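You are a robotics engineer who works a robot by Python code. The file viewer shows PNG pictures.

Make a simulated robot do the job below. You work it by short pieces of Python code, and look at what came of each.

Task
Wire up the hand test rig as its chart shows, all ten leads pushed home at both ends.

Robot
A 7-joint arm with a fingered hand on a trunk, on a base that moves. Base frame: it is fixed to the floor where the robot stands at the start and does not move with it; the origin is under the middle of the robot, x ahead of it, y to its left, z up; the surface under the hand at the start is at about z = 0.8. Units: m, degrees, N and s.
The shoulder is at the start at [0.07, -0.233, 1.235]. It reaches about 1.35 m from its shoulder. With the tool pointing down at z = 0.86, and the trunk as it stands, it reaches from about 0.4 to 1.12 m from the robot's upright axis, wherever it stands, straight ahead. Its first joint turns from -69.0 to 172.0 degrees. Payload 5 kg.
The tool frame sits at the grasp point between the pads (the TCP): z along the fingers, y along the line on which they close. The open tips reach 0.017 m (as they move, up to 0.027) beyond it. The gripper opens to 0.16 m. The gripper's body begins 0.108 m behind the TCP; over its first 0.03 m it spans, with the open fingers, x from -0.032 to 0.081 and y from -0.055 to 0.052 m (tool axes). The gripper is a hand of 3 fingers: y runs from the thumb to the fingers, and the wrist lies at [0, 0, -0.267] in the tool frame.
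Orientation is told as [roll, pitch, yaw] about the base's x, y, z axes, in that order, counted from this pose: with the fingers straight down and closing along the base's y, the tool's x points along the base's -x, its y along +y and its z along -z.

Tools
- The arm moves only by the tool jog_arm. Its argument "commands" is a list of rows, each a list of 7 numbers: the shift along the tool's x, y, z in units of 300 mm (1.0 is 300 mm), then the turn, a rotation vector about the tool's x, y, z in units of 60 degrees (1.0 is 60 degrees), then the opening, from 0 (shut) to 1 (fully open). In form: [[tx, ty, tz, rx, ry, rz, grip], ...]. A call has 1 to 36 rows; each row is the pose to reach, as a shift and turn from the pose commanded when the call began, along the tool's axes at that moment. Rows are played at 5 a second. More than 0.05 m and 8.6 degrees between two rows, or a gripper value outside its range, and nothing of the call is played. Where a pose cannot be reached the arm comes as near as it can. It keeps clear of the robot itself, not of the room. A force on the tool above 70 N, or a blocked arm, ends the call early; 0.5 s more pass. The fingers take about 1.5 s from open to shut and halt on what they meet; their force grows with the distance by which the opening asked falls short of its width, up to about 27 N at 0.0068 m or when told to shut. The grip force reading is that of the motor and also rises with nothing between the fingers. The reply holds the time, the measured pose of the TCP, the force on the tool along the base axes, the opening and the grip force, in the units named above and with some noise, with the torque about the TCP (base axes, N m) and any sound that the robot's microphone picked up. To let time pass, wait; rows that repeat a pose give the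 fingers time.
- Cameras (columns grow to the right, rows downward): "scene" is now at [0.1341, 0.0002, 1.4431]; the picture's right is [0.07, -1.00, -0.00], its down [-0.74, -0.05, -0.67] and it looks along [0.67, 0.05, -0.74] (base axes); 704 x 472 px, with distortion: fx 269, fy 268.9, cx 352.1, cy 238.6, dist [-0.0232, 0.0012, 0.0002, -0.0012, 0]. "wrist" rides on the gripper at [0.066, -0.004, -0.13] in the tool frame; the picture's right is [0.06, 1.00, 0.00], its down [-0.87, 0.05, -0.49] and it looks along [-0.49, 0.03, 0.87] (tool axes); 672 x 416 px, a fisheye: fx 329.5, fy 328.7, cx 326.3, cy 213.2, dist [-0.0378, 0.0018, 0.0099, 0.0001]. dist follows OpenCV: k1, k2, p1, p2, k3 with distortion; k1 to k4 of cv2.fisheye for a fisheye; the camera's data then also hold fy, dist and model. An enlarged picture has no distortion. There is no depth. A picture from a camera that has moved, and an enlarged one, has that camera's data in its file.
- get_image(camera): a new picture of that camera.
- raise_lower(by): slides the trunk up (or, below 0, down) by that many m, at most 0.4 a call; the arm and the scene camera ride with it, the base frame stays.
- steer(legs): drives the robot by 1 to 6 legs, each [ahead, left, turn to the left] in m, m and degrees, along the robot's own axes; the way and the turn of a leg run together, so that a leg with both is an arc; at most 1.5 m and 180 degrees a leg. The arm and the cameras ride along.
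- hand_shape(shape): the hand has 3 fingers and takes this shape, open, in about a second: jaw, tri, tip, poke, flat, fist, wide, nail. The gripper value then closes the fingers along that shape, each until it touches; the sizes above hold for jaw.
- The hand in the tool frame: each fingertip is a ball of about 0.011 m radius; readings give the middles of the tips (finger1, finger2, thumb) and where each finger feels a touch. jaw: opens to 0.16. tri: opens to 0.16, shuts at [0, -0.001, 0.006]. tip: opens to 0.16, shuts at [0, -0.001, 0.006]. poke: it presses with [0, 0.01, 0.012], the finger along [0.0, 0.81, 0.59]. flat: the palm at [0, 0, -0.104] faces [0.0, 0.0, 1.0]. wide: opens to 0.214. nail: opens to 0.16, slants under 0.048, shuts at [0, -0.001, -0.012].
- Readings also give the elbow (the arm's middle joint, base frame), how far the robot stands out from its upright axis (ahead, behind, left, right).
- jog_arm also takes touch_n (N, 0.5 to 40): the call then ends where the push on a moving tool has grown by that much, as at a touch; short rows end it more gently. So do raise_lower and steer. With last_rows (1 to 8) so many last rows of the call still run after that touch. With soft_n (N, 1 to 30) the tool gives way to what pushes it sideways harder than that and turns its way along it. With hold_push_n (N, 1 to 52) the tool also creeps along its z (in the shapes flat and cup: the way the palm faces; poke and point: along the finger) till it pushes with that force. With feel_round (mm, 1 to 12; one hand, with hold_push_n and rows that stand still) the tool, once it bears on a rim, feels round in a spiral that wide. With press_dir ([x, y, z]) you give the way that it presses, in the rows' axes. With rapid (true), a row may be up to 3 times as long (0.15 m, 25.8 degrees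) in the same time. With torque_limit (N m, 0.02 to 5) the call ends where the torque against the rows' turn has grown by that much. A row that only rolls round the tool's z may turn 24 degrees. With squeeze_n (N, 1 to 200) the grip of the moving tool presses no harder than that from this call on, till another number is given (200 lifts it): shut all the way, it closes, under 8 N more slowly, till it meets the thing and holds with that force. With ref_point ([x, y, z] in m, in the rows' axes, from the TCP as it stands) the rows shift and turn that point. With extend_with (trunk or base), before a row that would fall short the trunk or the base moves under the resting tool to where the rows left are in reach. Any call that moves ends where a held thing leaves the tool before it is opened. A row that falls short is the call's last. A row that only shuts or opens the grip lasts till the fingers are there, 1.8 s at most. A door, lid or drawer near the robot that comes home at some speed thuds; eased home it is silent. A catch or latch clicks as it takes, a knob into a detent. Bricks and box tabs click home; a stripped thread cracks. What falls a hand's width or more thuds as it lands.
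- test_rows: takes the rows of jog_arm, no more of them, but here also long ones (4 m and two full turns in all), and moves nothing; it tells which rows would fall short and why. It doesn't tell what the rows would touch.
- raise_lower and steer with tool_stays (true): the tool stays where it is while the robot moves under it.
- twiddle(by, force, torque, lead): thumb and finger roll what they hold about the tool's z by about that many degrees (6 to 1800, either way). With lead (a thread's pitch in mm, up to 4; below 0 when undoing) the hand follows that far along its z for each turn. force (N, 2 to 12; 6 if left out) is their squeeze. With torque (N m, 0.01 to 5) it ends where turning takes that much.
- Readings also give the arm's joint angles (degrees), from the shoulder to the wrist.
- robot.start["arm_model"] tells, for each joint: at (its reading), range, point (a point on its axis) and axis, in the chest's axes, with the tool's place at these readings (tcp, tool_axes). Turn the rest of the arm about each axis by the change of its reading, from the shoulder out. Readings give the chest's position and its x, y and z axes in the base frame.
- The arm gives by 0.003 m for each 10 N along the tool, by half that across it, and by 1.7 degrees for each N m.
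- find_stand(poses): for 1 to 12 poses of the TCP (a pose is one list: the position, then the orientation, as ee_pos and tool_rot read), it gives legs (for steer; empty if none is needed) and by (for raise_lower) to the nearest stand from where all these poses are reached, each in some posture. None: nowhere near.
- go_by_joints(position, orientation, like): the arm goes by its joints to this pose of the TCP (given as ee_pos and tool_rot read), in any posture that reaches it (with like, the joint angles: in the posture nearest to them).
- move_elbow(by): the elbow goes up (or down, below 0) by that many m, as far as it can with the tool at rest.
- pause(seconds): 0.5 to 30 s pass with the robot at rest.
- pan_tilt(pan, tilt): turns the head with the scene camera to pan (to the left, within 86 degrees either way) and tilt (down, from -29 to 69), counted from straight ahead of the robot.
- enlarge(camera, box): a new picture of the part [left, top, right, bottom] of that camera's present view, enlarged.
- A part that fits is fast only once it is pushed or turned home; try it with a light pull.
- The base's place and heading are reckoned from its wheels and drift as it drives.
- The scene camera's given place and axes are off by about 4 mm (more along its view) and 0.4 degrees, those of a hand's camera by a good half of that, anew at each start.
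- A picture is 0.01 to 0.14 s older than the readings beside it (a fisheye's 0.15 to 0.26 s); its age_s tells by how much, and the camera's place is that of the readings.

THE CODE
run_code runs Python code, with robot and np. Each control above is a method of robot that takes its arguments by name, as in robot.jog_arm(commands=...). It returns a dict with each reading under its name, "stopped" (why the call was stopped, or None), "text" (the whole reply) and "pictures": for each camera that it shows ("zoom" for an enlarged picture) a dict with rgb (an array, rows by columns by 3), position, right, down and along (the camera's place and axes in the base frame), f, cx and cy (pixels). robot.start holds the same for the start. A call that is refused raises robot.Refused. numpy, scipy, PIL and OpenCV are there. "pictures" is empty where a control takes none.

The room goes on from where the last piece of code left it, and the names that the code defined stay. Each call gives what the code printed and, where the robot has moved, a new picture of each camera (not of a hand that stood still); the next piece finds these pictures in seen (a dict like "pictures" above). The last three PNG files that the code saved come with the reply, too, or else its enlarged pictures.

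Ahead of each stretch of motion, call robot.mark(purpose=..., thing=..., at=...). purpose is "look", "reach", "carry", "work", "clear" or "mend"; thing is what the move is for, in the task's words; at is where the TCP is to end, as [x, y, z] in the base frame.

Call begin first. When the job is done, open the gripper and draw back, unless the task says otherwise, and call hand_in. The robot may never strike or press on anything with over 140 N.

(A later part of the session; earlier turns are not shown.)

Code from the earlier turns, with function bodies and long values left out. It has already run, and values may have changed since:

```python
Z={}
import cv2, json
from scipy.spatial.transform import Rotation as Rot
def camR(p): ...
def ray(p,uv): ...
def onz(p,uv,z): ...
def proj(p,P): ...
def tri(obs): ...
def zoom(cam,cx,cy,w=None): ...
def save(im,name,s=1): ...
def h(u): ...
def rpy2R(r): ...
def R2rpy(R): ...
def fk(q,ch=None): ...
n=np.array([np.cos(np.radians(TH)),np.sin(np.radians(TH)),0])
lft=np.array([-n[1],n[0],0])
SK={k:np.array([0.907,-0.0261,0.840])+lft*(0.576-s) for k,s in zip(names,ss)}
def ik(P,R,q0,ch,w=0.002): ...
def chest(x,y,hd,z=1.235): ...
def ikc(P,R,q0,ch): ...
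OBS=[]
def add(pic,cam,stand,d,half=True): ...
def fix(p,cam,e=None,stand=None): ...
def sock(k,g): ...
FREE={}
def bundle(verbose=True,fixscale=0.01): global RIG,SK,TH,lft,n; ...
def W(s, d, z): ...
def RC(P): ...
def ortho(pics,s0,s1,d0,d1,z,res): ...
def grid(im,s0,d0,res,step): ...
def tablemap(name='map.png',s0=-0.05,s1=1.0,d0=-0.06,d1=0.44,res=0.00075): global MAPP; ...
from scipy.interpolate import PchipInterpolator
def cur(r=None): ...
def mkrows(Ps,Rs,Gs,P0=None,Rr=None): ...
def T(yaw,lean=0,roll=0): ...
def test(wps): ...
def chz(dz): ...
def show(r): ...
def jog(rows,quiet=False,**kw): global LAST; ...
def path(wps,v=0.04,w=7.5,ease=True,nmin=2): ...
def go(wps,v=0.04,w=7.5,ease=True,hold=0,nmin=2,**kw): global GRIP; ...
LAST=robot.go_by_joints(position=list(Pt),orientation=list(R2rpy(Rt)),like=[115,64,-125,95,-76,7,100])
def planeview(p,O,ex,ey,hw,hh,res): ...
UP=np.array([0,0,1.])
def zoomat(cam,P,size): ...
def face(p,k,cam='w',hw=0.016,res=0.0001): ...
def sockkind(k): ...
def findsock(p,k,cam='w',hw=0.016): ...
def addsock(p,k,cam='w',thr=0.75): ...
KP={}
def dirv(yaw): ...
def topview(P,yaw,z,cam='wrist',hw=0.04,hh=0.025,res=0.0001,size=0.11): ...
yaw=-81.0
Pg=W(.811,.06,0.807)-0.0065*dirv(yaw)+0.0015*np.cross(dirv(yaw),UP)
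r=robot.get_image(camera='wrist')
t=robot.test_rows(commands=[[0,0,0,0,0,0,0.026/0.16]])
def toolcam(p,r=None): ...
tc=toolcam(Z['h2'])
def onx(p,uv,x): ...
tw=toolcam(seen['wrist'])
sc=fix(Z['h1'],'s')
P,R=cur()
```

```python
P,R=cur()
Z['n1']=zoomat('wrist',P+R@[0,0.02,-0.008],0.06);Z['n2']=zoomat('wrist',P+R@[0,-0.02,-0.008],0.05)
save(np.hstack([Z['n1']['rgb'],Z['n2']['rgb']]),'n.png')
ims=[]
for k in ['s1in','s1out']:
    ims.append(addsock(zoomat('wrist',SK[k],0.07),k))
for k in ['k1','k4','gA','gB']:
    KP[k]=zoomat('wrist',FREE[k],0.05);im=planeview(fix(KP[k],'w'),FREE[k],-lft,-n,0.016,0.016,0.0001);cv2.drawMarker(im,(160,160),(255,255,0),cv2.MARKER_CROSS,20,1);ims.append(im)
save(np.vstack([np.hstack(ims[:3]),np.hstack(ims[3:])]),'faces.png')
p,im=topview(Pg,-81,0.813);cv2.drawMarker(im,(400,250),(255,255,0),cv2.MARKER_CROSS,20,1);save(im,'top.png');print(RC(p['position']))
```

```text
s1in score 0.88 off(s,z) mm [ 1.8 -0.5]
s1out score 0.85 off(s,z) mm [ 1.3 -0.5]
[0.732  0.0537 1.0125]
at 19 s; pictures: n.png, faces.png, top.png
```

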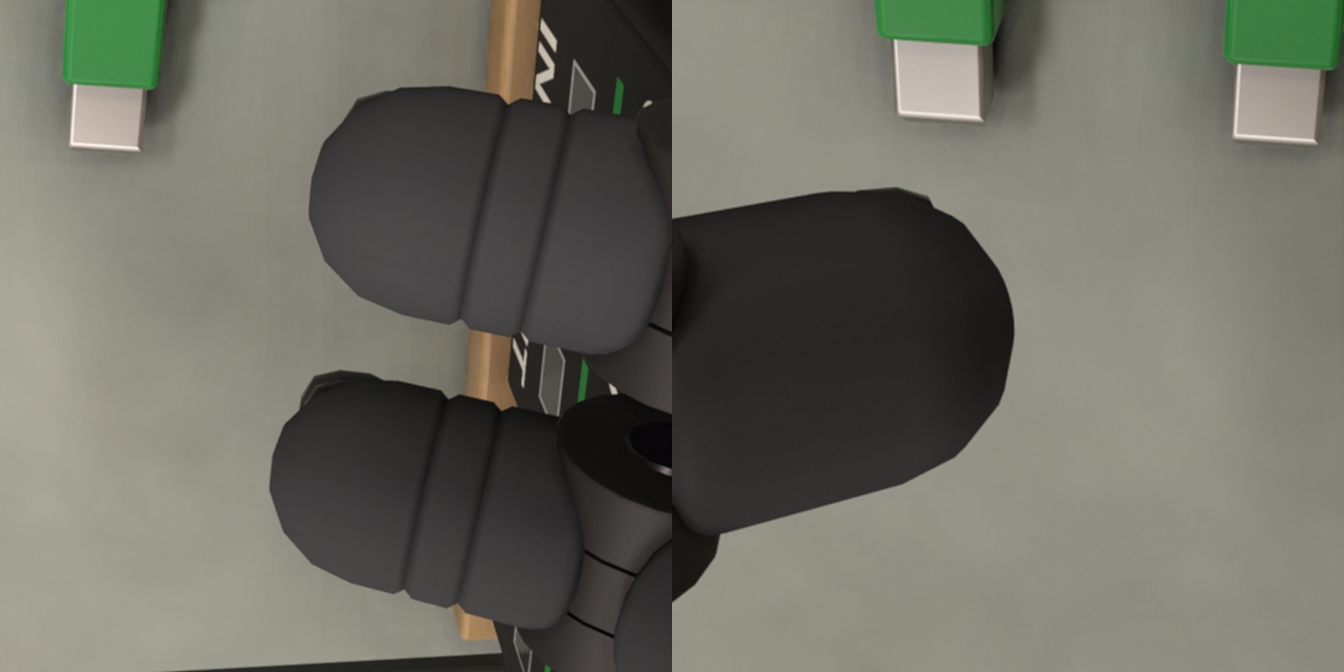

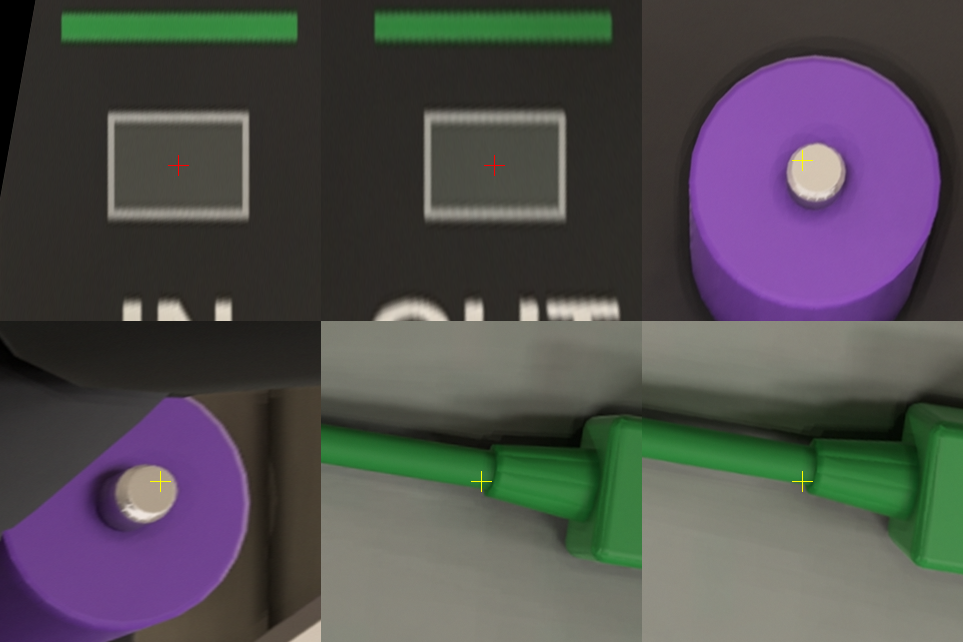

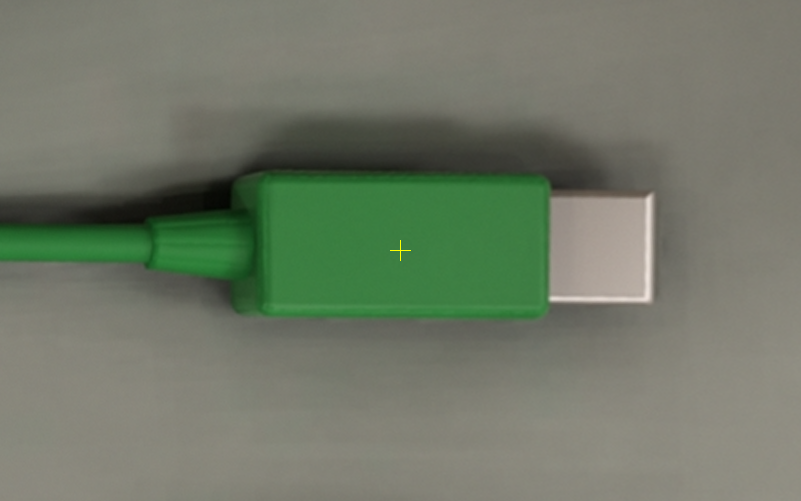

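```python
for k,c in dict(k1=(817-642,171),k4=(147,492-321),gA=(490-321,468-321),gB=(812-642,463-321)).items():
    P=FREE[k]-lft*(c[0]-160)*1e-4-n*(c[1]-160)*1e-4
    OBS.append(({a:b for a,b in KP[k].items() if a!='rgb'},'w',1,k,proj(fix(KP[k],'w'),P)))
bundle()
tc=toolcam(Z['h2']);print(tc['position'])
t1=toolcam(Z['n1']);t2=toolcam(Z['n2'])
print('nail corner f2',onz(t1,(305,385),0.0),onz(t1,(350,372),0.0),'thumb',onz(t2,(930-672,198),0.0))
```

```text
rig [ 0.9093 -0.0309  0.8389] 17.294213069166485 0.998366176436337 sd [0.0006 0.0006 0.0025 0.0017 0.0016]
scene [ 0.0022 -0.0001 -0.0047  0.0015  0.0014 -0.0004] [0.0011 0.002  0.002  0.0017 0.0012 0.0013]
wrist [-0.0009  0.0009  0.0038  0.0008 -0.0061  0.0012] [0.0006 0.0013 0.0021 0.0009 0.0015 0.0015]
stand [-0.0006  0.0009 -0.0012]
rms mm [0.1541 0.1329] worst [(np.float64(0.51), 'gA', 's'), (np.float64(0.52), 'gA', 's'), (np.float64(0.55), 'gB', 's'), (np.float64(0.83), 'gA', 'w')]
{'b2a': array([0.8094, 0.1124, 0.8046]), 'b2b': array([0.7688, 0.0921, 0.8046]), 'gA': array([ 0.9168, -0.247 ,  0.8052]), 'gB': array([ 0.8734, -0.2533,  0.805 ]), 'k1': array([ 0.9843, -0.1865,  0.8891]), 'k2': array([ 0.9559, -0.0948,  0.889 ]), 'k3': array([ 1.013 , -0.278 ,  0.8889]), 'k4': array([ 1.035 , -0.3494,  0.8893]), 'red1': array([ 0.8263, -0.2062,  0.8065]), 'red2': array([ 0.8359, -0.2497,  0.8066])}
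[ 0.0633 -0.0033 -0.1254]
nail corner f2 [-0.0106  0.0206  0.    ] [-0.0088  0.025   0.    ] thumb [ 0.0075 -0.0286  0.    ]
at 19 s; pictures: none, as the robot has not moved
```

```python
Pg=W(.811,.06,0.807)
p,im=topview(Pg,-81,0.812,size=0.12)
robot.mark(purpose='mend',thing='green lead plug',at=list(W(.795,.075,.925)))
go([(W(.795,.075,.928),T(-71,0),None)])
LAST=robot.hand_shape(shape='jaw');GRIP=1.0;show(LAST)
robot.mark(purpose='reach',thing='green lead plug',at=list(W(.795,.06,.817)))
rows=mkrows([W(.795,.075,.928)-[0,0,1]*np.array(z)+n*dd for z,dd in ((0,0),(0,0),(0,0),(0.002,0.001),(0.005,0.002),(0.011,0.004),(0.02,0.007),(0.03,0.011),(0.038,0.014),(0.04,0.015))],[T(-71,0)]*10,[0.85,0.7,0.55,0.42,0.3,0.2,0.15,0.15,0.15,0.15])
jog(rows);GRIP=0.15
Z['h1']=zoomat('scene',cur()[0]+[0,0,0.03],0.25);save(Z['h1'],'h1.png',2)
```

```text
t 20.1 rig [0.793  0.0727 0.928 ] rpy [-0.2, -0.4, -70.9] F(s,-d,z) [ 0.4 -0.2  1.2] T [0.01, -0.01, 0.01] gap 0.026 gf 0.1 q [126, 62, -136, 92, -76, 15, 114] stop None
    fingertips: [[0.0141, 0.0241, -0.0118], [-0.0147, 0.0244, -0.0119], [0.0, -0.0258, -0.0129]]
    joints allow a turn about the tool's z of: [60.0, -280.0]
t 21.0 rig [0.793  0.073  0.9282] rpy [-0.2, -0.4, -70.9] F(s,-d,z) [ 0.4 -0.   0. ] T [-0.02, 0.04, 0.01] gap 0.1585 gf 0.1 q [126, 62, -136, 92, -76, 15, 114] stop None
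    fingertips: [[0.015, 0.0885, 0.0073], [-0.0162, 0.0891, 0.0073], [0.0004, -0.0907, 0.0058]]
t 25.1 rig [0.7947 0.0614 0.8875] rpy [0.2, 0.2, -71.1] F(s,-d,z) [0.2 1.1 0. ] T [0.01, -0.03, -0.03] gap 0.0241 gf 0.0 q [119, 62, -132, 90, -74, 13, 114] stop None
    fingertips: [[0.0143, 0.0209, 0.0063], [-0.0147, 0.0216, 0.006], [-0.0004, -0.0234, 0.0043]]
    joints allow a turn about the tool's z of: [60.0, -280.0]
at 25 s; pictures: scene, wrist, h1.png
```

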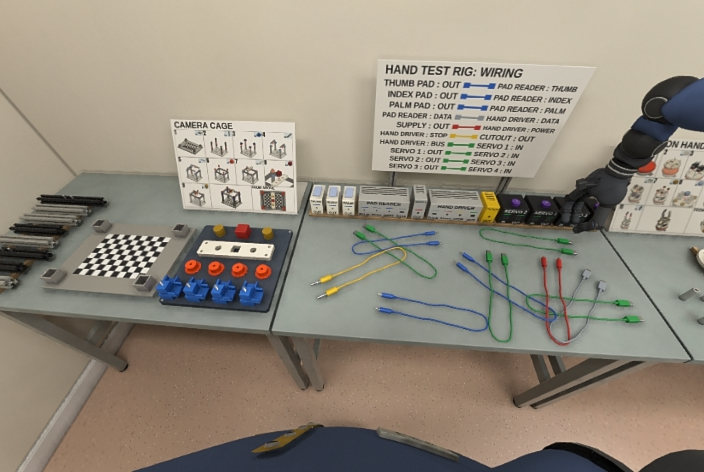

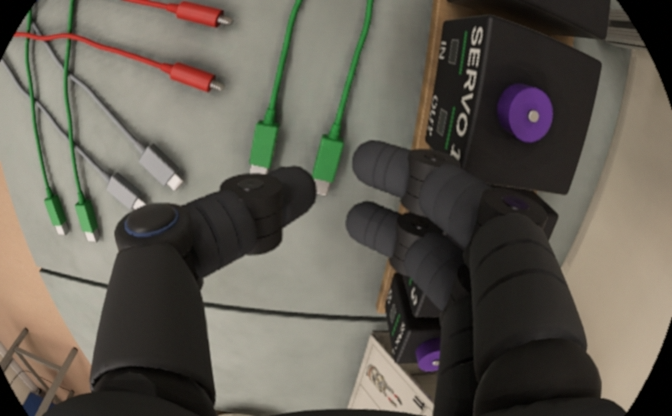

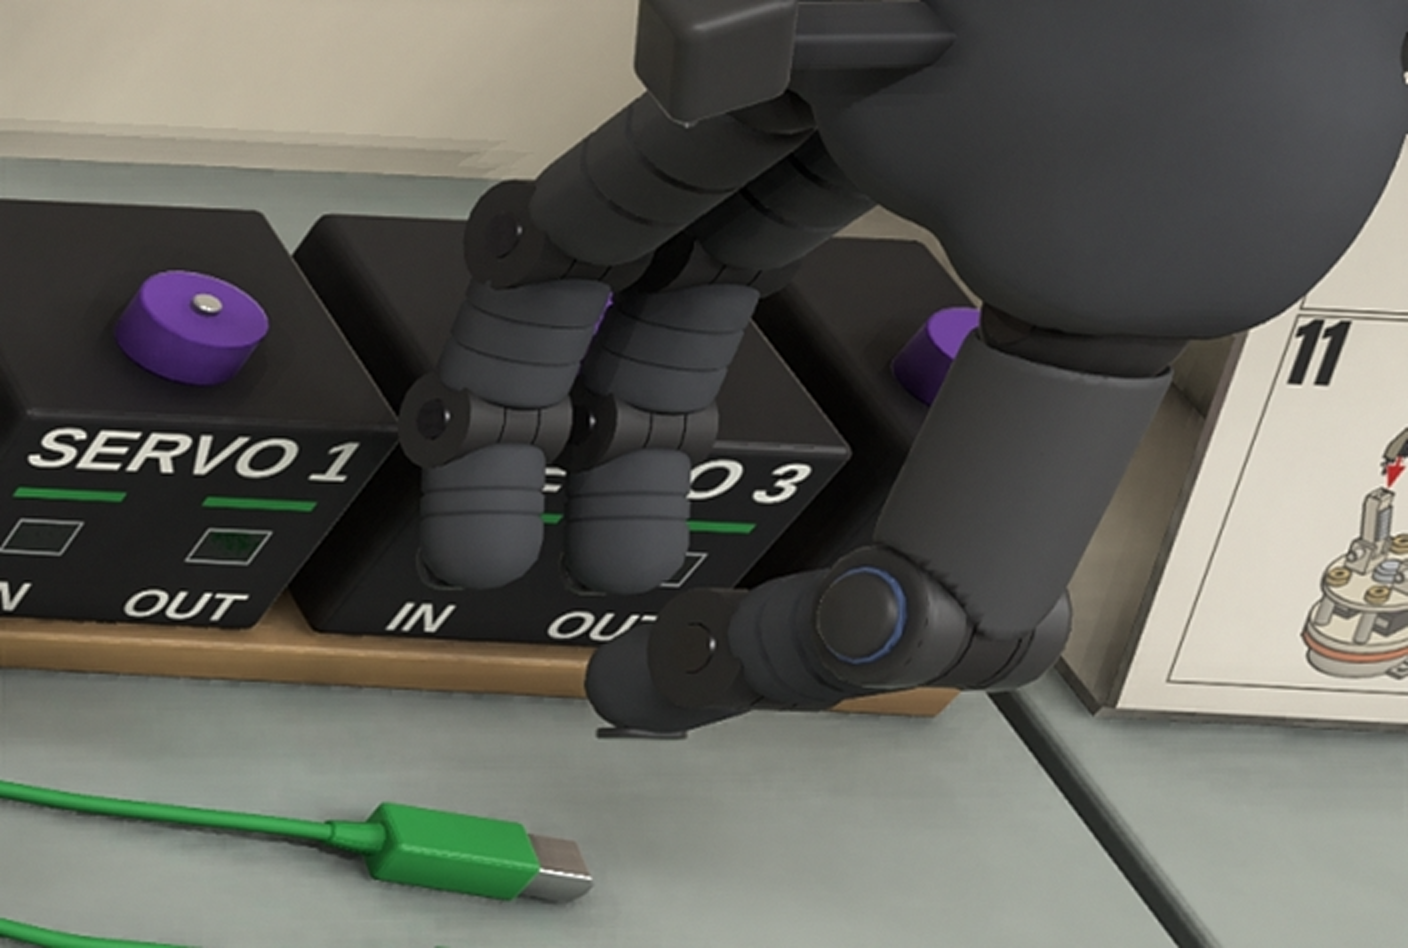

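```python
sc=fix(Z['h1'],'s');P,R=cur();wf=fix(seen['wrist'],'w')
for nm,a,b in (('f1 pip',(503,233),(516,203)),('thumb pip',(855,613),(152,219)),('f1 dip',(432,419),(430,159)),('th dip',(698,645),(252,185))):
    X,res=tri([(sc,h(a)),(wf,b)]);print(nm,R.T@(X-P),res)
Z['h2']=zoom('wrist',330,200,400);save(Z['h2'],'h2.png',2)
p,im=topview(Pg,-81,0.8115,size=0.12);cv2.drawMarker(im,(400,250),(255,255,0),cv2.MARKER_CROSS,20,1);save(im,'top.png');print(RC(p['position']),Pg,RC(Pg))
```

```text
f1 pip [ 0.0275  0.0525 -0.0512] [0.0004 0.0004]
thumb pip [ 0.0131 -0.0566 -0.0486] [0.0003 0.0003]
f1 dip [ 0.0258  0.0369 -0.0124] [0.0015 0.0015]
th dip [ 0.0093 -0.0315 -0.0146] [0.0011 0.0011]
[0.7327 0.0689 1.014 ] [ 0.9221 -0.274   0.807 ] [0.811 0.06  0.807]
at 25 s; pictures: h2.png, top.png
```

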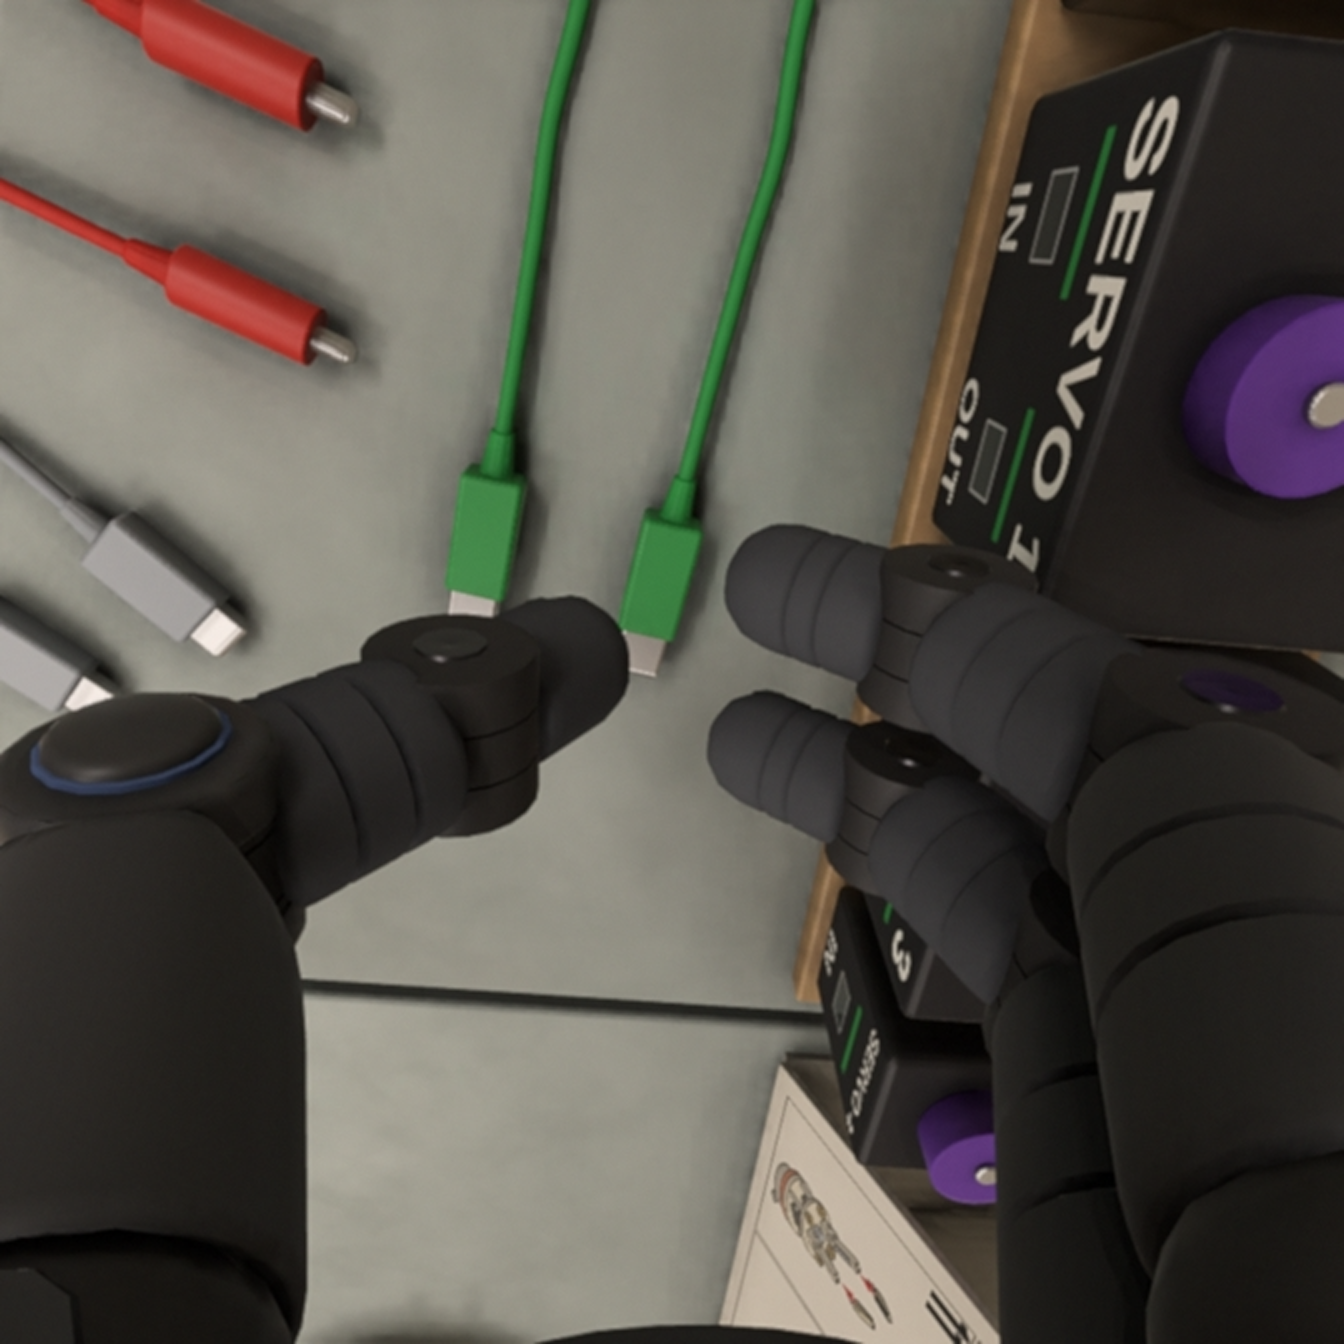

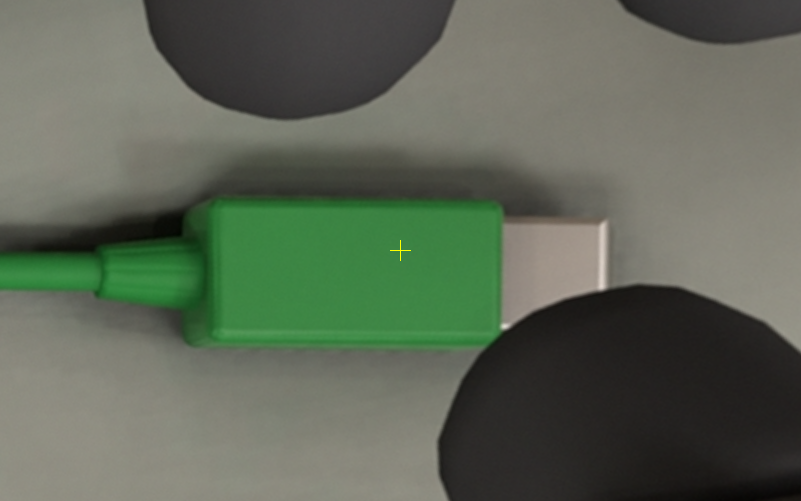

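```python
for k in ['s1in','s1out']: addsock(zoomat('wrist',SK[k],0.07),k)
Pg=W(.806,.103,0.807)
p,im=topview(Pg,-81,0.8115,size=0.12);cv2.drawMarker(im,(400,250),(255,255,0),cv2.MARKER_CROSS,20,1)
p2,im2=topview(Pg,-81,0.8115,cam='scene',size=0.2);cv2.drawMarker(im2,(400,250),(255,255,0),cv2.MARKER_CROSS,20,1);save(np.vstack([im,im2]),'top.png')
```

```text
s1in score 0.93 off(s,z) mm [-1.  -1.6]
s1out score 0.91 off(s,z) mm [-0.8 -1.7]
at 25 s; pictures: top.png
```

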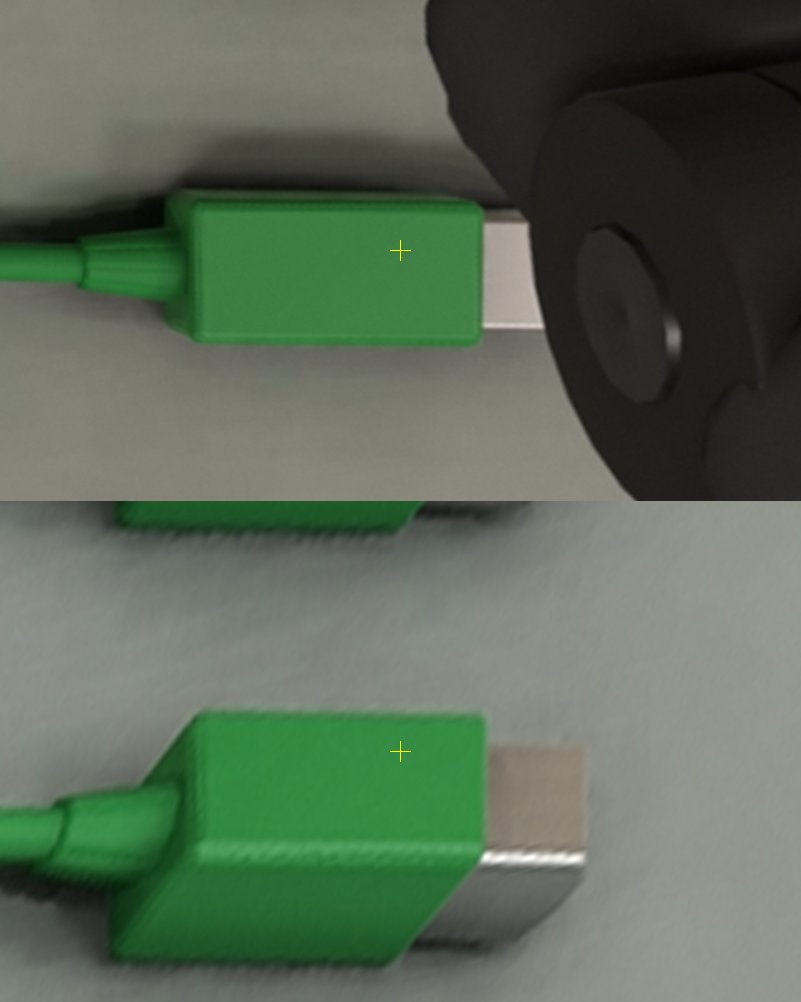

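```python
def grasp_pose(F,psi,phi=10,xf=0.0125,b=0.007):
    ph=np.radians(phi);yf=((2*b+0.021)-0.015*np.sin(ph)-0.001*np.cos(ph))/(2*np.cos(ph))
    back=0.015*np.cos(ph)-yf*np.sin(ph)+xf;lat=0.015*np.sin(ph)+yf*np.cos(ph)-(b+0.010)
    a=dirv(psi);m=np.cross(UP,a)
    return np.array(F)-back*a-lat*m,T(psi+phi)
a=dirv(-81);F=Pg+0.0083*a+0.0026*np.cross(a,UP);psi=-81.3
G,RG=grasp_pose(F,psi)
def atz(P,z): return np.array([P[0],P[1],z])
robot.mark(purpose='reach',thing='green lead plug',at=list(atz(G,0.816)))
go([(atz(G,0.85),RG,0.022),(atz(G,0.824),RG,0.022)],v=0.025)
go([(atz(G,0.810),RG,None)],v=0.002,ease=False,touch_n=2)
Z['h2']=zoom('wrist',336,195,200);save(Z['h2'],'h2.png',1)
```

```text
t 26.5 rig [0.7891 0.1043 0.8217] rpy [-0.2, 0.3, -71.4] F(s,-d,z) [ 0.7 -0.  -0.1] T [0.0, -0.01, -0.01] gap 0.024 gf 0.0 q [115, 66, -131, 96, -71, 8, 116] stop None
    fingertips: [[0.0143, 0.0209, 0.0063], [-0.0147, 0.0216, 0.006], [0.0001, -0.0223, 0.0052]]
    joints allow a turn about the tool's z of: [60.0, -290.0]
t 27.8 rig [0.7911 0.1042 0.8181] rpy [-0.2, 0.3, -71.4] F(s,-d,z) [-0.5  0.1 -0.8] T [-0.03, 0.0, 0.04] gap 0.0245 gf 0.0 q [115, 66, -131, 95, -71, 8, 116] stop stopped in row 4: the force on the tool changed by as much as was asked; the commanded pose now lies on the row's line, as far along as the tool got
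    fingertips: [[0.0148, 0.0214, 0.006], [-0.0147, 0.0216, 0.006], [-0.0003, -0.0245, 0.0047]]
    joints allow a turn about the tool's z of: [60.0, -290.0]
    stopped in row 4: the force on the tool changed by as much as was asked; the commanded pose now lies on the row's line, as far along as the tool got
at 28 s; pictures: scene, wrist, h2.png
```

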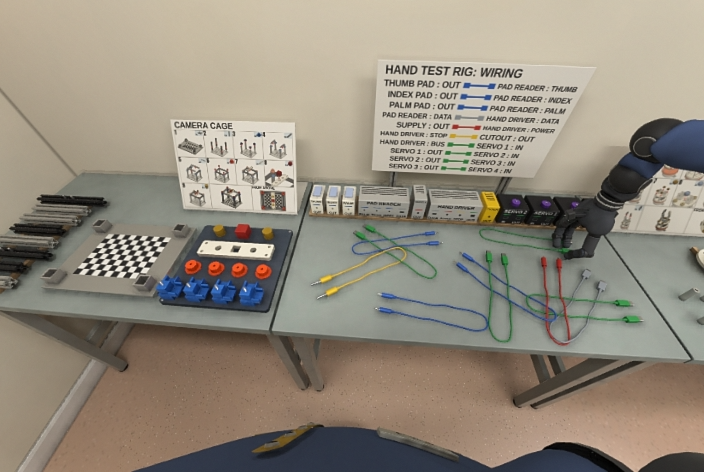

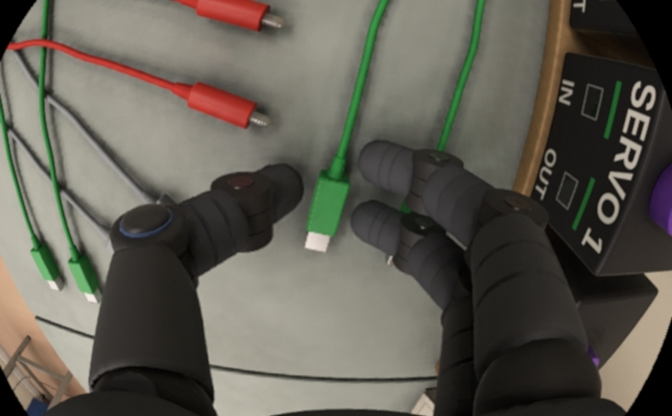

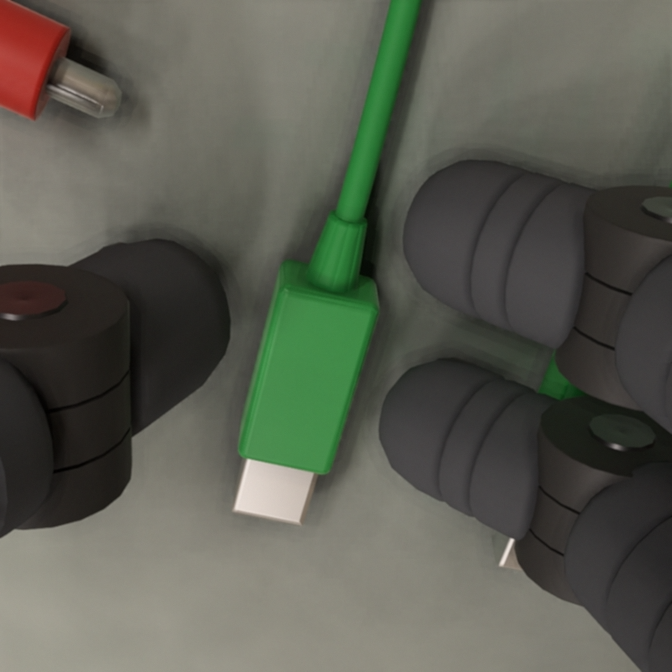

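```python
p3,im3=topview(Pg,-81,0.8115,size=0.10);cv2.drawMarker(im3,(400,250),(255,255,0),cv2.MARKER_CROSS,20,1)
save(np.vstack([im,im3]),'top.png');print(RC(p['position']),RC(p3['position']))
PV=[p,p2,p3]
for k in ['s1in','s1out']: addsock(zoomat('wrist',SK[k],0.07),k)
```

```text
[0.7327 0.0689 1.014 ] [0.726  0.1091 0.9461]
s1in score 0.98 off(s,z) mm [-1.5  0.2]
s1out score 0.98 off(s,z) mm [-1.7  0.2]
at 28 s; pictures: top.png
```

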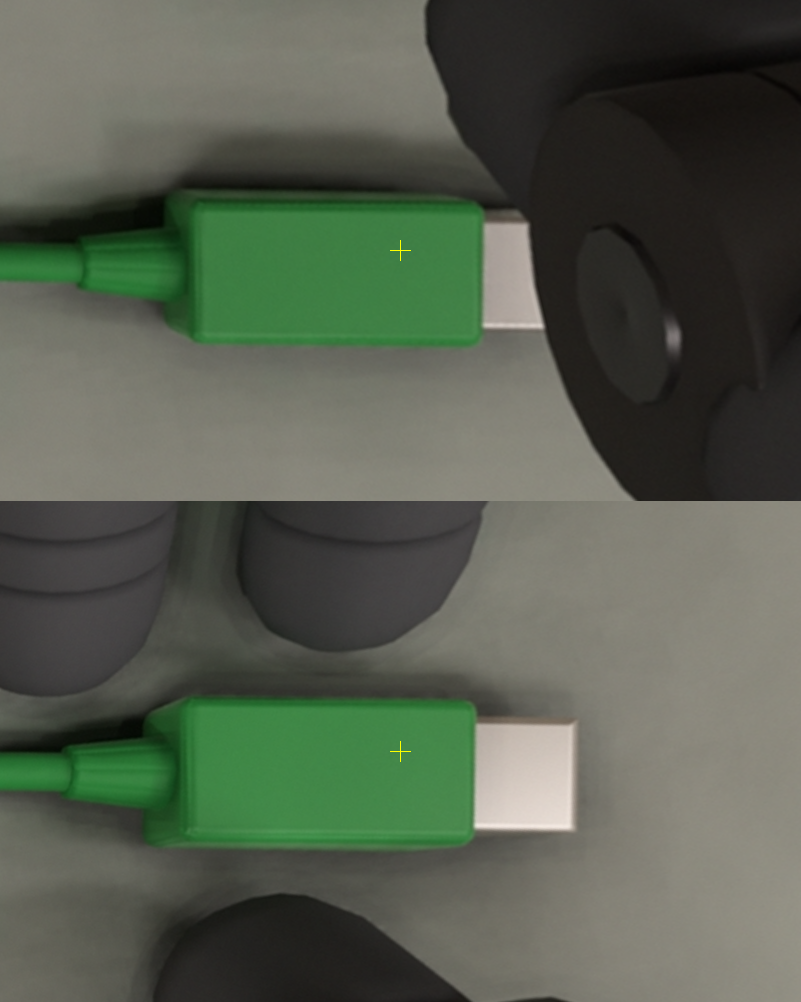

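```python
P,R=cur()
rows=mkrows([P,P,P-[0,0,.001],P-[0,0,.002],P-[0,0,.003],P-[0,0,.004],P-[0,0,.005],P-[0,0,.006]],[R]*8,[0.018/.16]*8)
jog(rows,touch_n=4);GRIP=0.018/.16
Z['h2']=zoom('wrist',336,195,200);save(Z['h2'],'h2.png',1)
```

```text
t 29.8 rig [0.7913 0.1042 0.8179] rpy [-0.1, 0.3, -71.4] F(s,-d,z) [ 0.3 -0.3  0.6] T [0.03, -0.02, 0.01] gap 0.0158 gf 9.8 q [115, 66, -131, 95, -71, 8, 116] stop stopped in row 5: the force on the tool changed by as much as was asked; the commanded pose now lies on the row's line, as far along as the tool got
    fingertips: [[0.0153, 0.0156, 0.005], [-0.015, 0.0163, 0.0052], [0.0006, -0.015, 0.0025]]
    touch: [[0.0131, 0.0065, 0.0107], [-0.013, 0.0074, 0.0059], [-0.002, -0.0068, 0.0053]]
    joints allow a turn about the tool's z of: [60.0, -290.0]
    stopped in row 5: the force on the tool changed by as much as was asked; the commanded pose now lies on the row's line, as far along as the tool got
at 30 s; pictures: scene, wrist, h2.png
```

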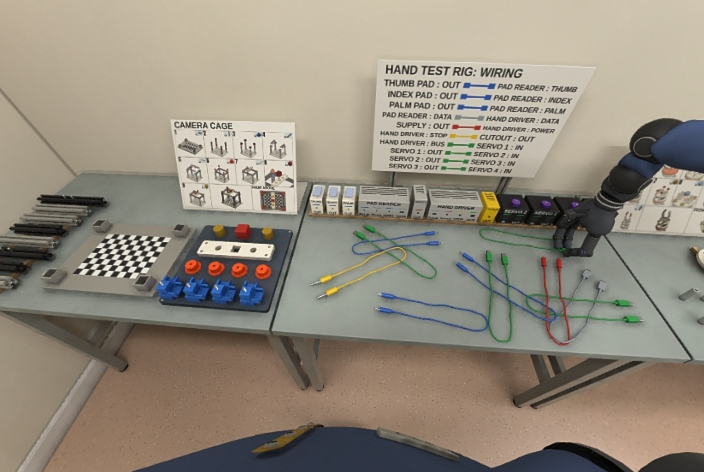

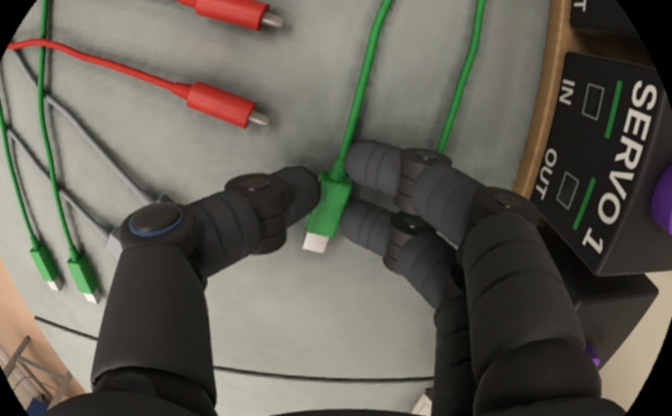

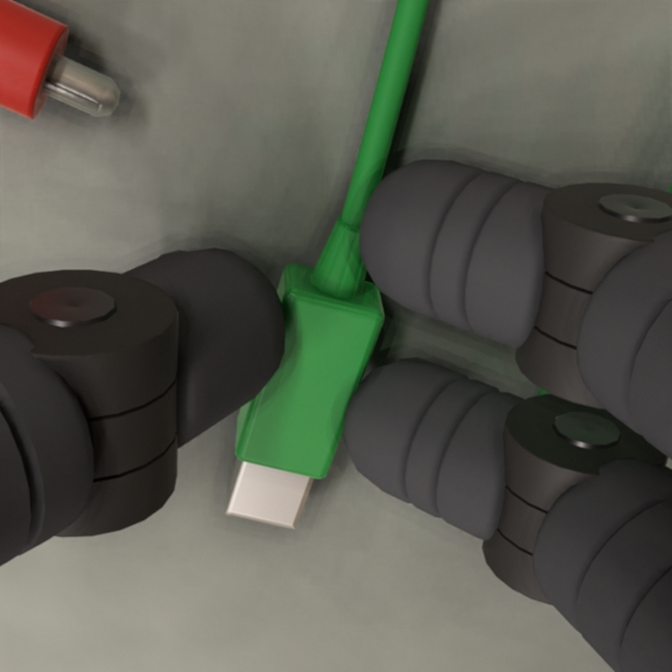

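```python
P,R=cur()
jog(mkrows([P],[R],[0]),squeeze_n=18);GRIP=0
Z['g0']=zoom('wrist',330,200,110);r0=LAST
robot.mark(purpose='carry',thing='green lead plug',at=list(W(.672,.04,.852)))
P,R=cur()
go([(P+[0,0,.03],R,None)],v=0.01)
Z['g1']=zoom('wrist',330,200,110);save(np.hstack([Z['g0']['rgb'],Z['g1']['rgb']]),'h2.png',1)
Z['h1']=zoomat('scene',cur()[0],0.15);save(Z['h1'],'h1.png',1)
```

```text
t 30.4 rig [0.7887 0.1056 0.8197] rpy [-0.1, 0.3, -71.4] F(s,-d,z) [-0.4  0.4  3.8] T [0.02, -0.03, 0.01] gap 0.0121 gf 16.5 q [115, 66, -131, 95, -71, 8, 116] stop None
    mean force: [-0.04, 0.07, 1.47]
    fingertips: [[0.0153, 0.0111, 0.0044], [-0.015, 0.0149, 0.0065], [0.0007, -0.0134, 0.0033]]
    touch: [[0.0135, 0.0065, 0.0117], [-0.0133, 0.0069, 0.0073], [-0.0019, -0.0065, 0.007]]
    joints allow a turn about the tool's z of: [60.0, -290.0]
t 31.7 rig [0.7912 0.1054 0.8338] rpy [-0.1, -0.2, -71.4] F(s,-d,z) [-0.1  0.   0.7] T [-0.04, -0.02, 0.0] gap 0.0 gf 9.4 q [116, 66, -130, 96, -73, 8, 116] stop stopped in row 4: the held thing left the tool; the commanded pose is now the measured one
    fingertips: [[0.015, 0.0089, 0.0062], [-0.0143, 0.0088, 0.0055], [-0.0002, -0.0113, 0.005]]
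    joints allow a turn about the tool's z of: [50.0, -290.0]
    stopped in row 4: the held thing left the tool; the commanded pose is now the measured one
at 32 s; pictures: scene, wrist, h2.png, h1.png
```

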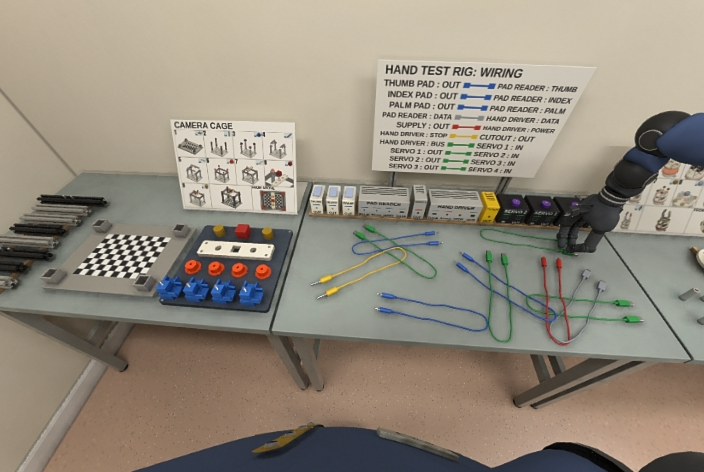

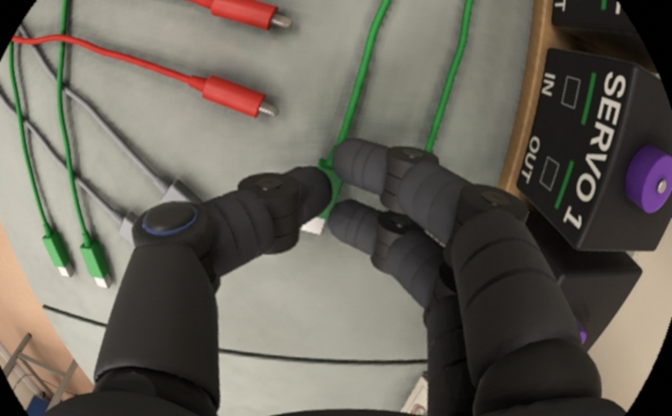

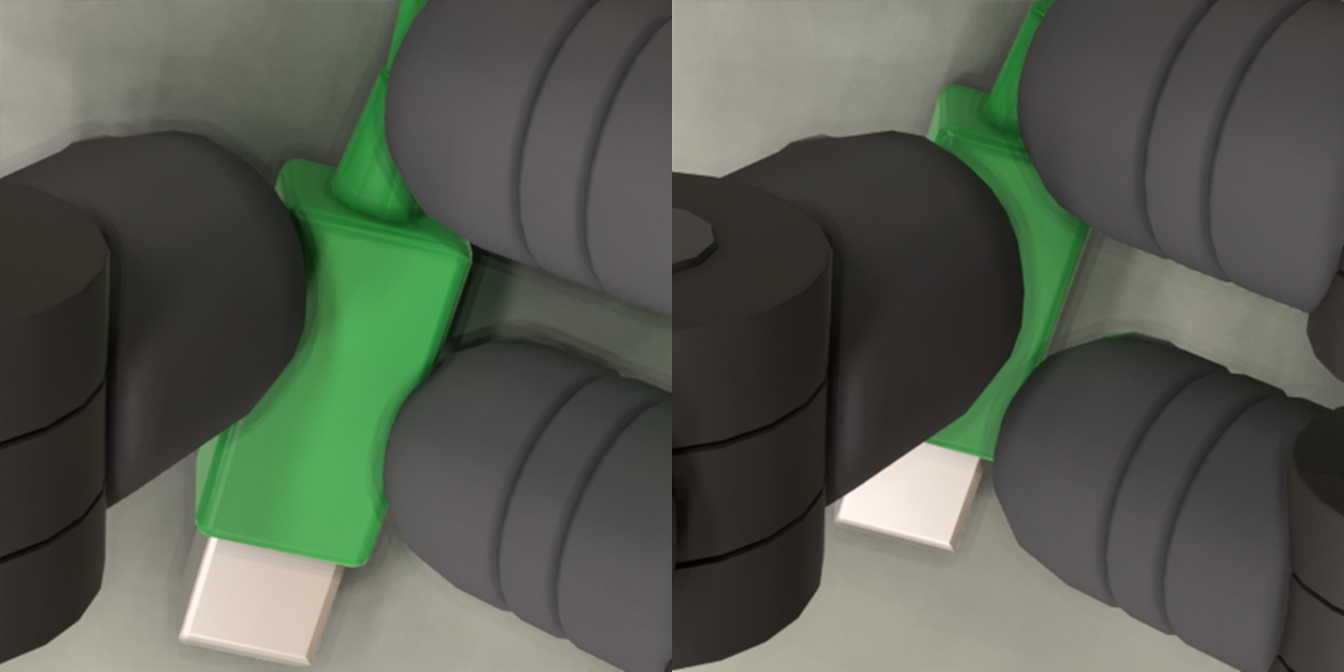

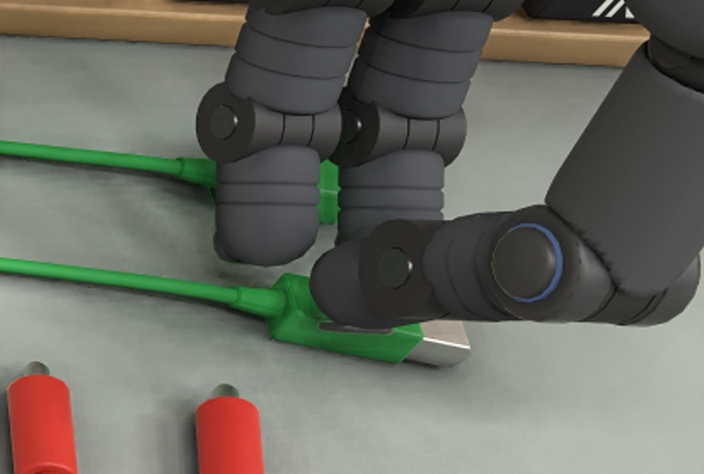

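```python
CMD=cur()
def mkrows(Ps,Rs,Gs,P0=None,Rr=None):
    if P0 is None: P0,Rr=CMD
    return [list(map(float,np.r_[Rr.T@(P-P0)/0.3,np.degrees(Rot.from_matrix(Rr.T@R).as_rotvec())/60,np.clip(g,0,1)])) for P,R,g in zip(Ps,Rs,Gs)]
import re
def jog(rows,quiet=False,**kw):
    global LAST,CMD,GRIP
    LAST=robot.jog_arm(commands=rows,**kw)
    P0,Rr=CMD
    def pose(row): return P0+Rr@np.array(row[:3])*0.3,Rr@Rot.from_rotvec(np.radians(np.array(row[3:6])*60)).as_matrix()
    Pm,Rm=cur();st=LAST['stopped'];GRIP=rows[-1][6]
    if st is None and 'hold_push_n' not in kw and 'soft_n' not in kw: CMD=pose(rows[-1])
    elif st and 'row\'s line' in st and 'hold_push_n' not in kw:
        i=int(re.search(r'row (\d+)',st).group(1))-1;B,Rb=pose(rows[i]);A=pose(rows[0])[0] if i>0 else P0
        if np.linalg.norm(B-A)<1e-6: A=P0
        u=(B-A)/max(np.linalg.norm(B-A),1e-9);CMD=(B+u*((Pm-B)@u),Rb);GRIP=rows[i][6]
    else: CMD=(Pm,Rm)
    if not quiet:
        show(LAST);e=Pm-CMD[0];print('    meas-cmd mm (s,d,z)',(np.array([-e@lft,-e@n,e[2]])*1000).round(1),'rot',np.degrees(Rot.from_matrix(Rm@CMD[1].T).as_rotvec()).round(2))
    return LAST
def path(wps,v=0.04,w=7.5,ease=True,nmin=2):
    P0,Rr=CMD;Ps=[P0]+[np.array(x[0]) for x in wps];Rs=[Rr]+[x[1] for x in wps];Gs=[GRIP]
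    for x in wps: Gs.append(Gs[-1] if len(x)<3 or x[2] is None else x[2]/0.16)
    E=np.array([R2rpy(R) for R in Rs])
    for i in range(len(E)):
        if E[i,2]<-130: E[i,2]+=360
    c=[0]
    for i in range(1,len(Ps)):
        vi=wps[i-1][3] if len(wps[i-1])>3 else v
        c.append(c[-1]+max(np.linalg.norm(Ps[i]-Ps[i-1])/vi,np.linalg.norm(E[i]-E[i-1])/w,abs(Gs[i]-Gs[i-1])/0.13,1e-3))
    f=PchipInterpolator(c,np.c_[np.array(Ps),E,Gs])
    N=max(nmin,int(np.ceil(c[-1]+(1 if ease else 0))))
    while True:
        t=np.arange(N+1)/N
        if ease and N>2:
            vel=np.minimum(1,np.minimum(np.arange(N)+1,N-np.arange(N))/2.0);t=np.r_[0,np.cumsum(vel)]/vel.sum()
        X=f(np.clip(t*c[-1],0,c[-1]));RR=[rpy2R(x[3:6]) for x in X]
        dp=np.linalg.norm(np.diff(X[:,:3],axis=0),axis=1).max();da=max(np.degrees(Rot.from_matrix(RR[i].T@RR[i+1]).magnitude()) for i in range(N))
        if dp<0.048 and da<8.4: break
        N+=1
    return mkrows(X[1:,:3],RR[1:],X[1:,6])
def go(wps,v=0.04,w=7.5,ease=True,hold=0,nmin=2,**kw):
    rows=path(wps,v,w,ease,nmin);rows+= [rows[-1]]*hold
    assert len(rows)<=36,len(rows)
    return jog(rows,**kw)
G,RG=grasp_pose(F,psi,phi=4,xf=0.0055)
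robot.mark(purpose='mend',thing='green lead plug',at=list(atz(G,0.818)))
jog(mkrows([atz(G,0.834)]*3,[RG]*3,[0.022/.16]*3))
p3,im3=topview(Pg,-81,0.812,size=0.10);cv2.drawMarker(im3,(400,250),(255,255,0),cv2.MARKER_CROSS,20,1);save(im3,'top.png')
```

```text
t 32.7 rig [0.7946 0.1038 0.8357] rpy [0.1, -0.1, -77.4] F(s,-d,z) [0.4 0.9 0.8] T [-0.01, -0.01, -0.01] gap 0.0209 gf 0.0 q [115, 67, -129, 95, -73, 8, 122] stop None
    mean force: [-0.05, 0.36, 0.1]
    fingertips: [[0.015, 0.0223, 0.0064], [-0.0152, 0.0215, 0.0062], [-0.0002, -0.0239, 0.006]]
    joints allow a turn about the tool's z of: [50.0, -290.0]
    meas-cmd mm (s,d,z) [-0.1 -0.6  1.7] rot [-0.08 -0.12 -0.1 ]
at 33 s; pictures: scene, wrist, top.png
```

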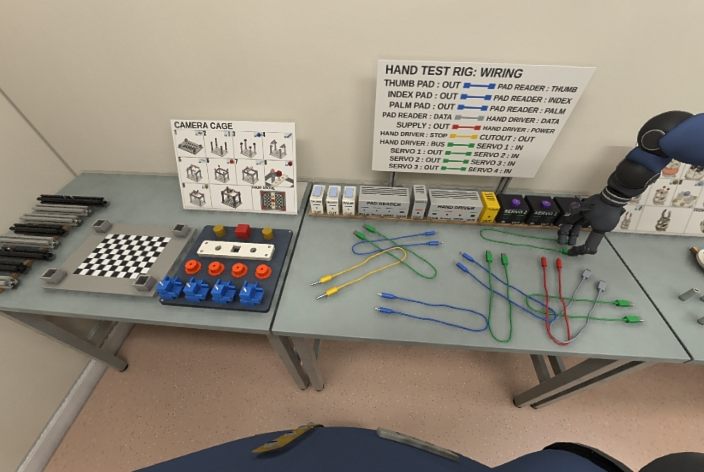

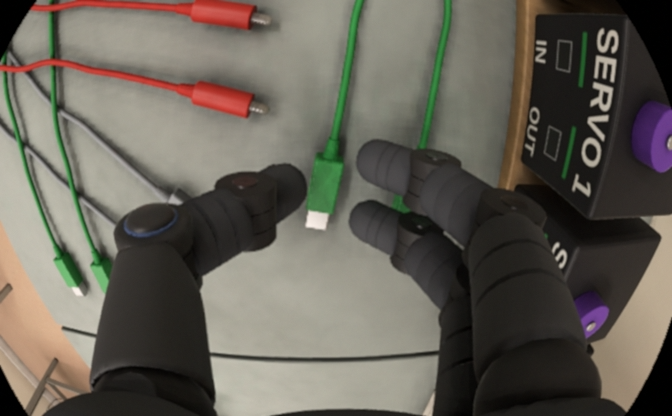

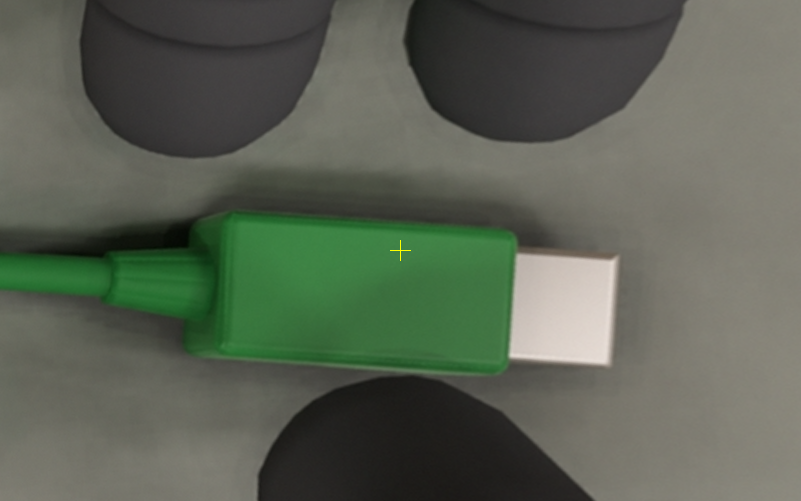

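```python
for k in ['s1in','s1out']: addsock(zoomat('wrist',SK[k],0.07),k)
a=dirv(-81);F=Pg+0.0113*a+0.0053*np.cross(a,UP);psi=-85.0
G,RG=grasp_pose(F,psi,phi=4,xf=0.0055)
go([(atz(G,0.826),RG,None),(atz(G,0.8175),RG,None)],v=0.005,hold=1)
Z['g0']=zoom('wrist',330,200,110)
jog(mkrows([CMD[0]]*3,[RG]*3,[0,0,0]),squeeze_n=8,hold_push_n=3)
Z['g1']=zoom('wrist',330,200,110);save(np.hstack([Z['g0']['rgb'],Z['g1']['rgb']]),'h2.png',1)
```

```text
s1in score 0.98 off(s,z) mm [-0.2  0.1]
s1out score 0.98 off(s,z) mm [-0.2  0.1]
t 34.1 rig [0.7981 0.1055 0.8195] rpy [-0.3, 0.1, -80.9] F(s,-d,z) [ 0.5 -1.   1.4] T [-0.05, 0.06, 0.01] gap 0.0215 gf 0.1 q [113, 67, -129, 95, -72, 7, 125] stop None
    fingertips: [[0.0156, 0.0207, 0.0058], [-0.0152, 0.0215, 0.0062], [-0.0002, -0.0239, 0.006]]
    touch: [-, -, [-0.0007, -0.025, 0.0184]]
    joints allow a turn about the tool's z of: [50.0, -300.0]
    meas-cmd mm (s,d,z) [ 0.6 -0.7  2. ] rot [0.05 0.31 0.1 ]
t 35.2 rig [0.7981 0.1057 0.8192] rpy [-0.4, 0.1, -80.9] F(s,-d,z) [-0.5 -0.3  1. ] T [0.02, 0.03, -0.03] gap 0.0103 gf 8.0 q [113, 67, -129, 95, -72, 7, 124] stop None
    mean force: [-0.89, -0.24, 3.57]
    fingertips: [[0.015, 0.0154, 0.0062], [-0.0151, 0.0151, 0.0062], [0.0, -0.0171, 0.0054]]
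    touch: [[0.0094, 0.0084, 0.007], [-0.0142, 0.0058, 0.0062], [-0.0026, -0.0091, 0.0078]]
    joints allow a turn about the tool's z of: [50.0, -300.0]
    meas-cmd mm (s,d,z) [0. 0. 0.] rot [0. 0. 0.]
at 35 s; pictures: scene, wrist, h2.png
```

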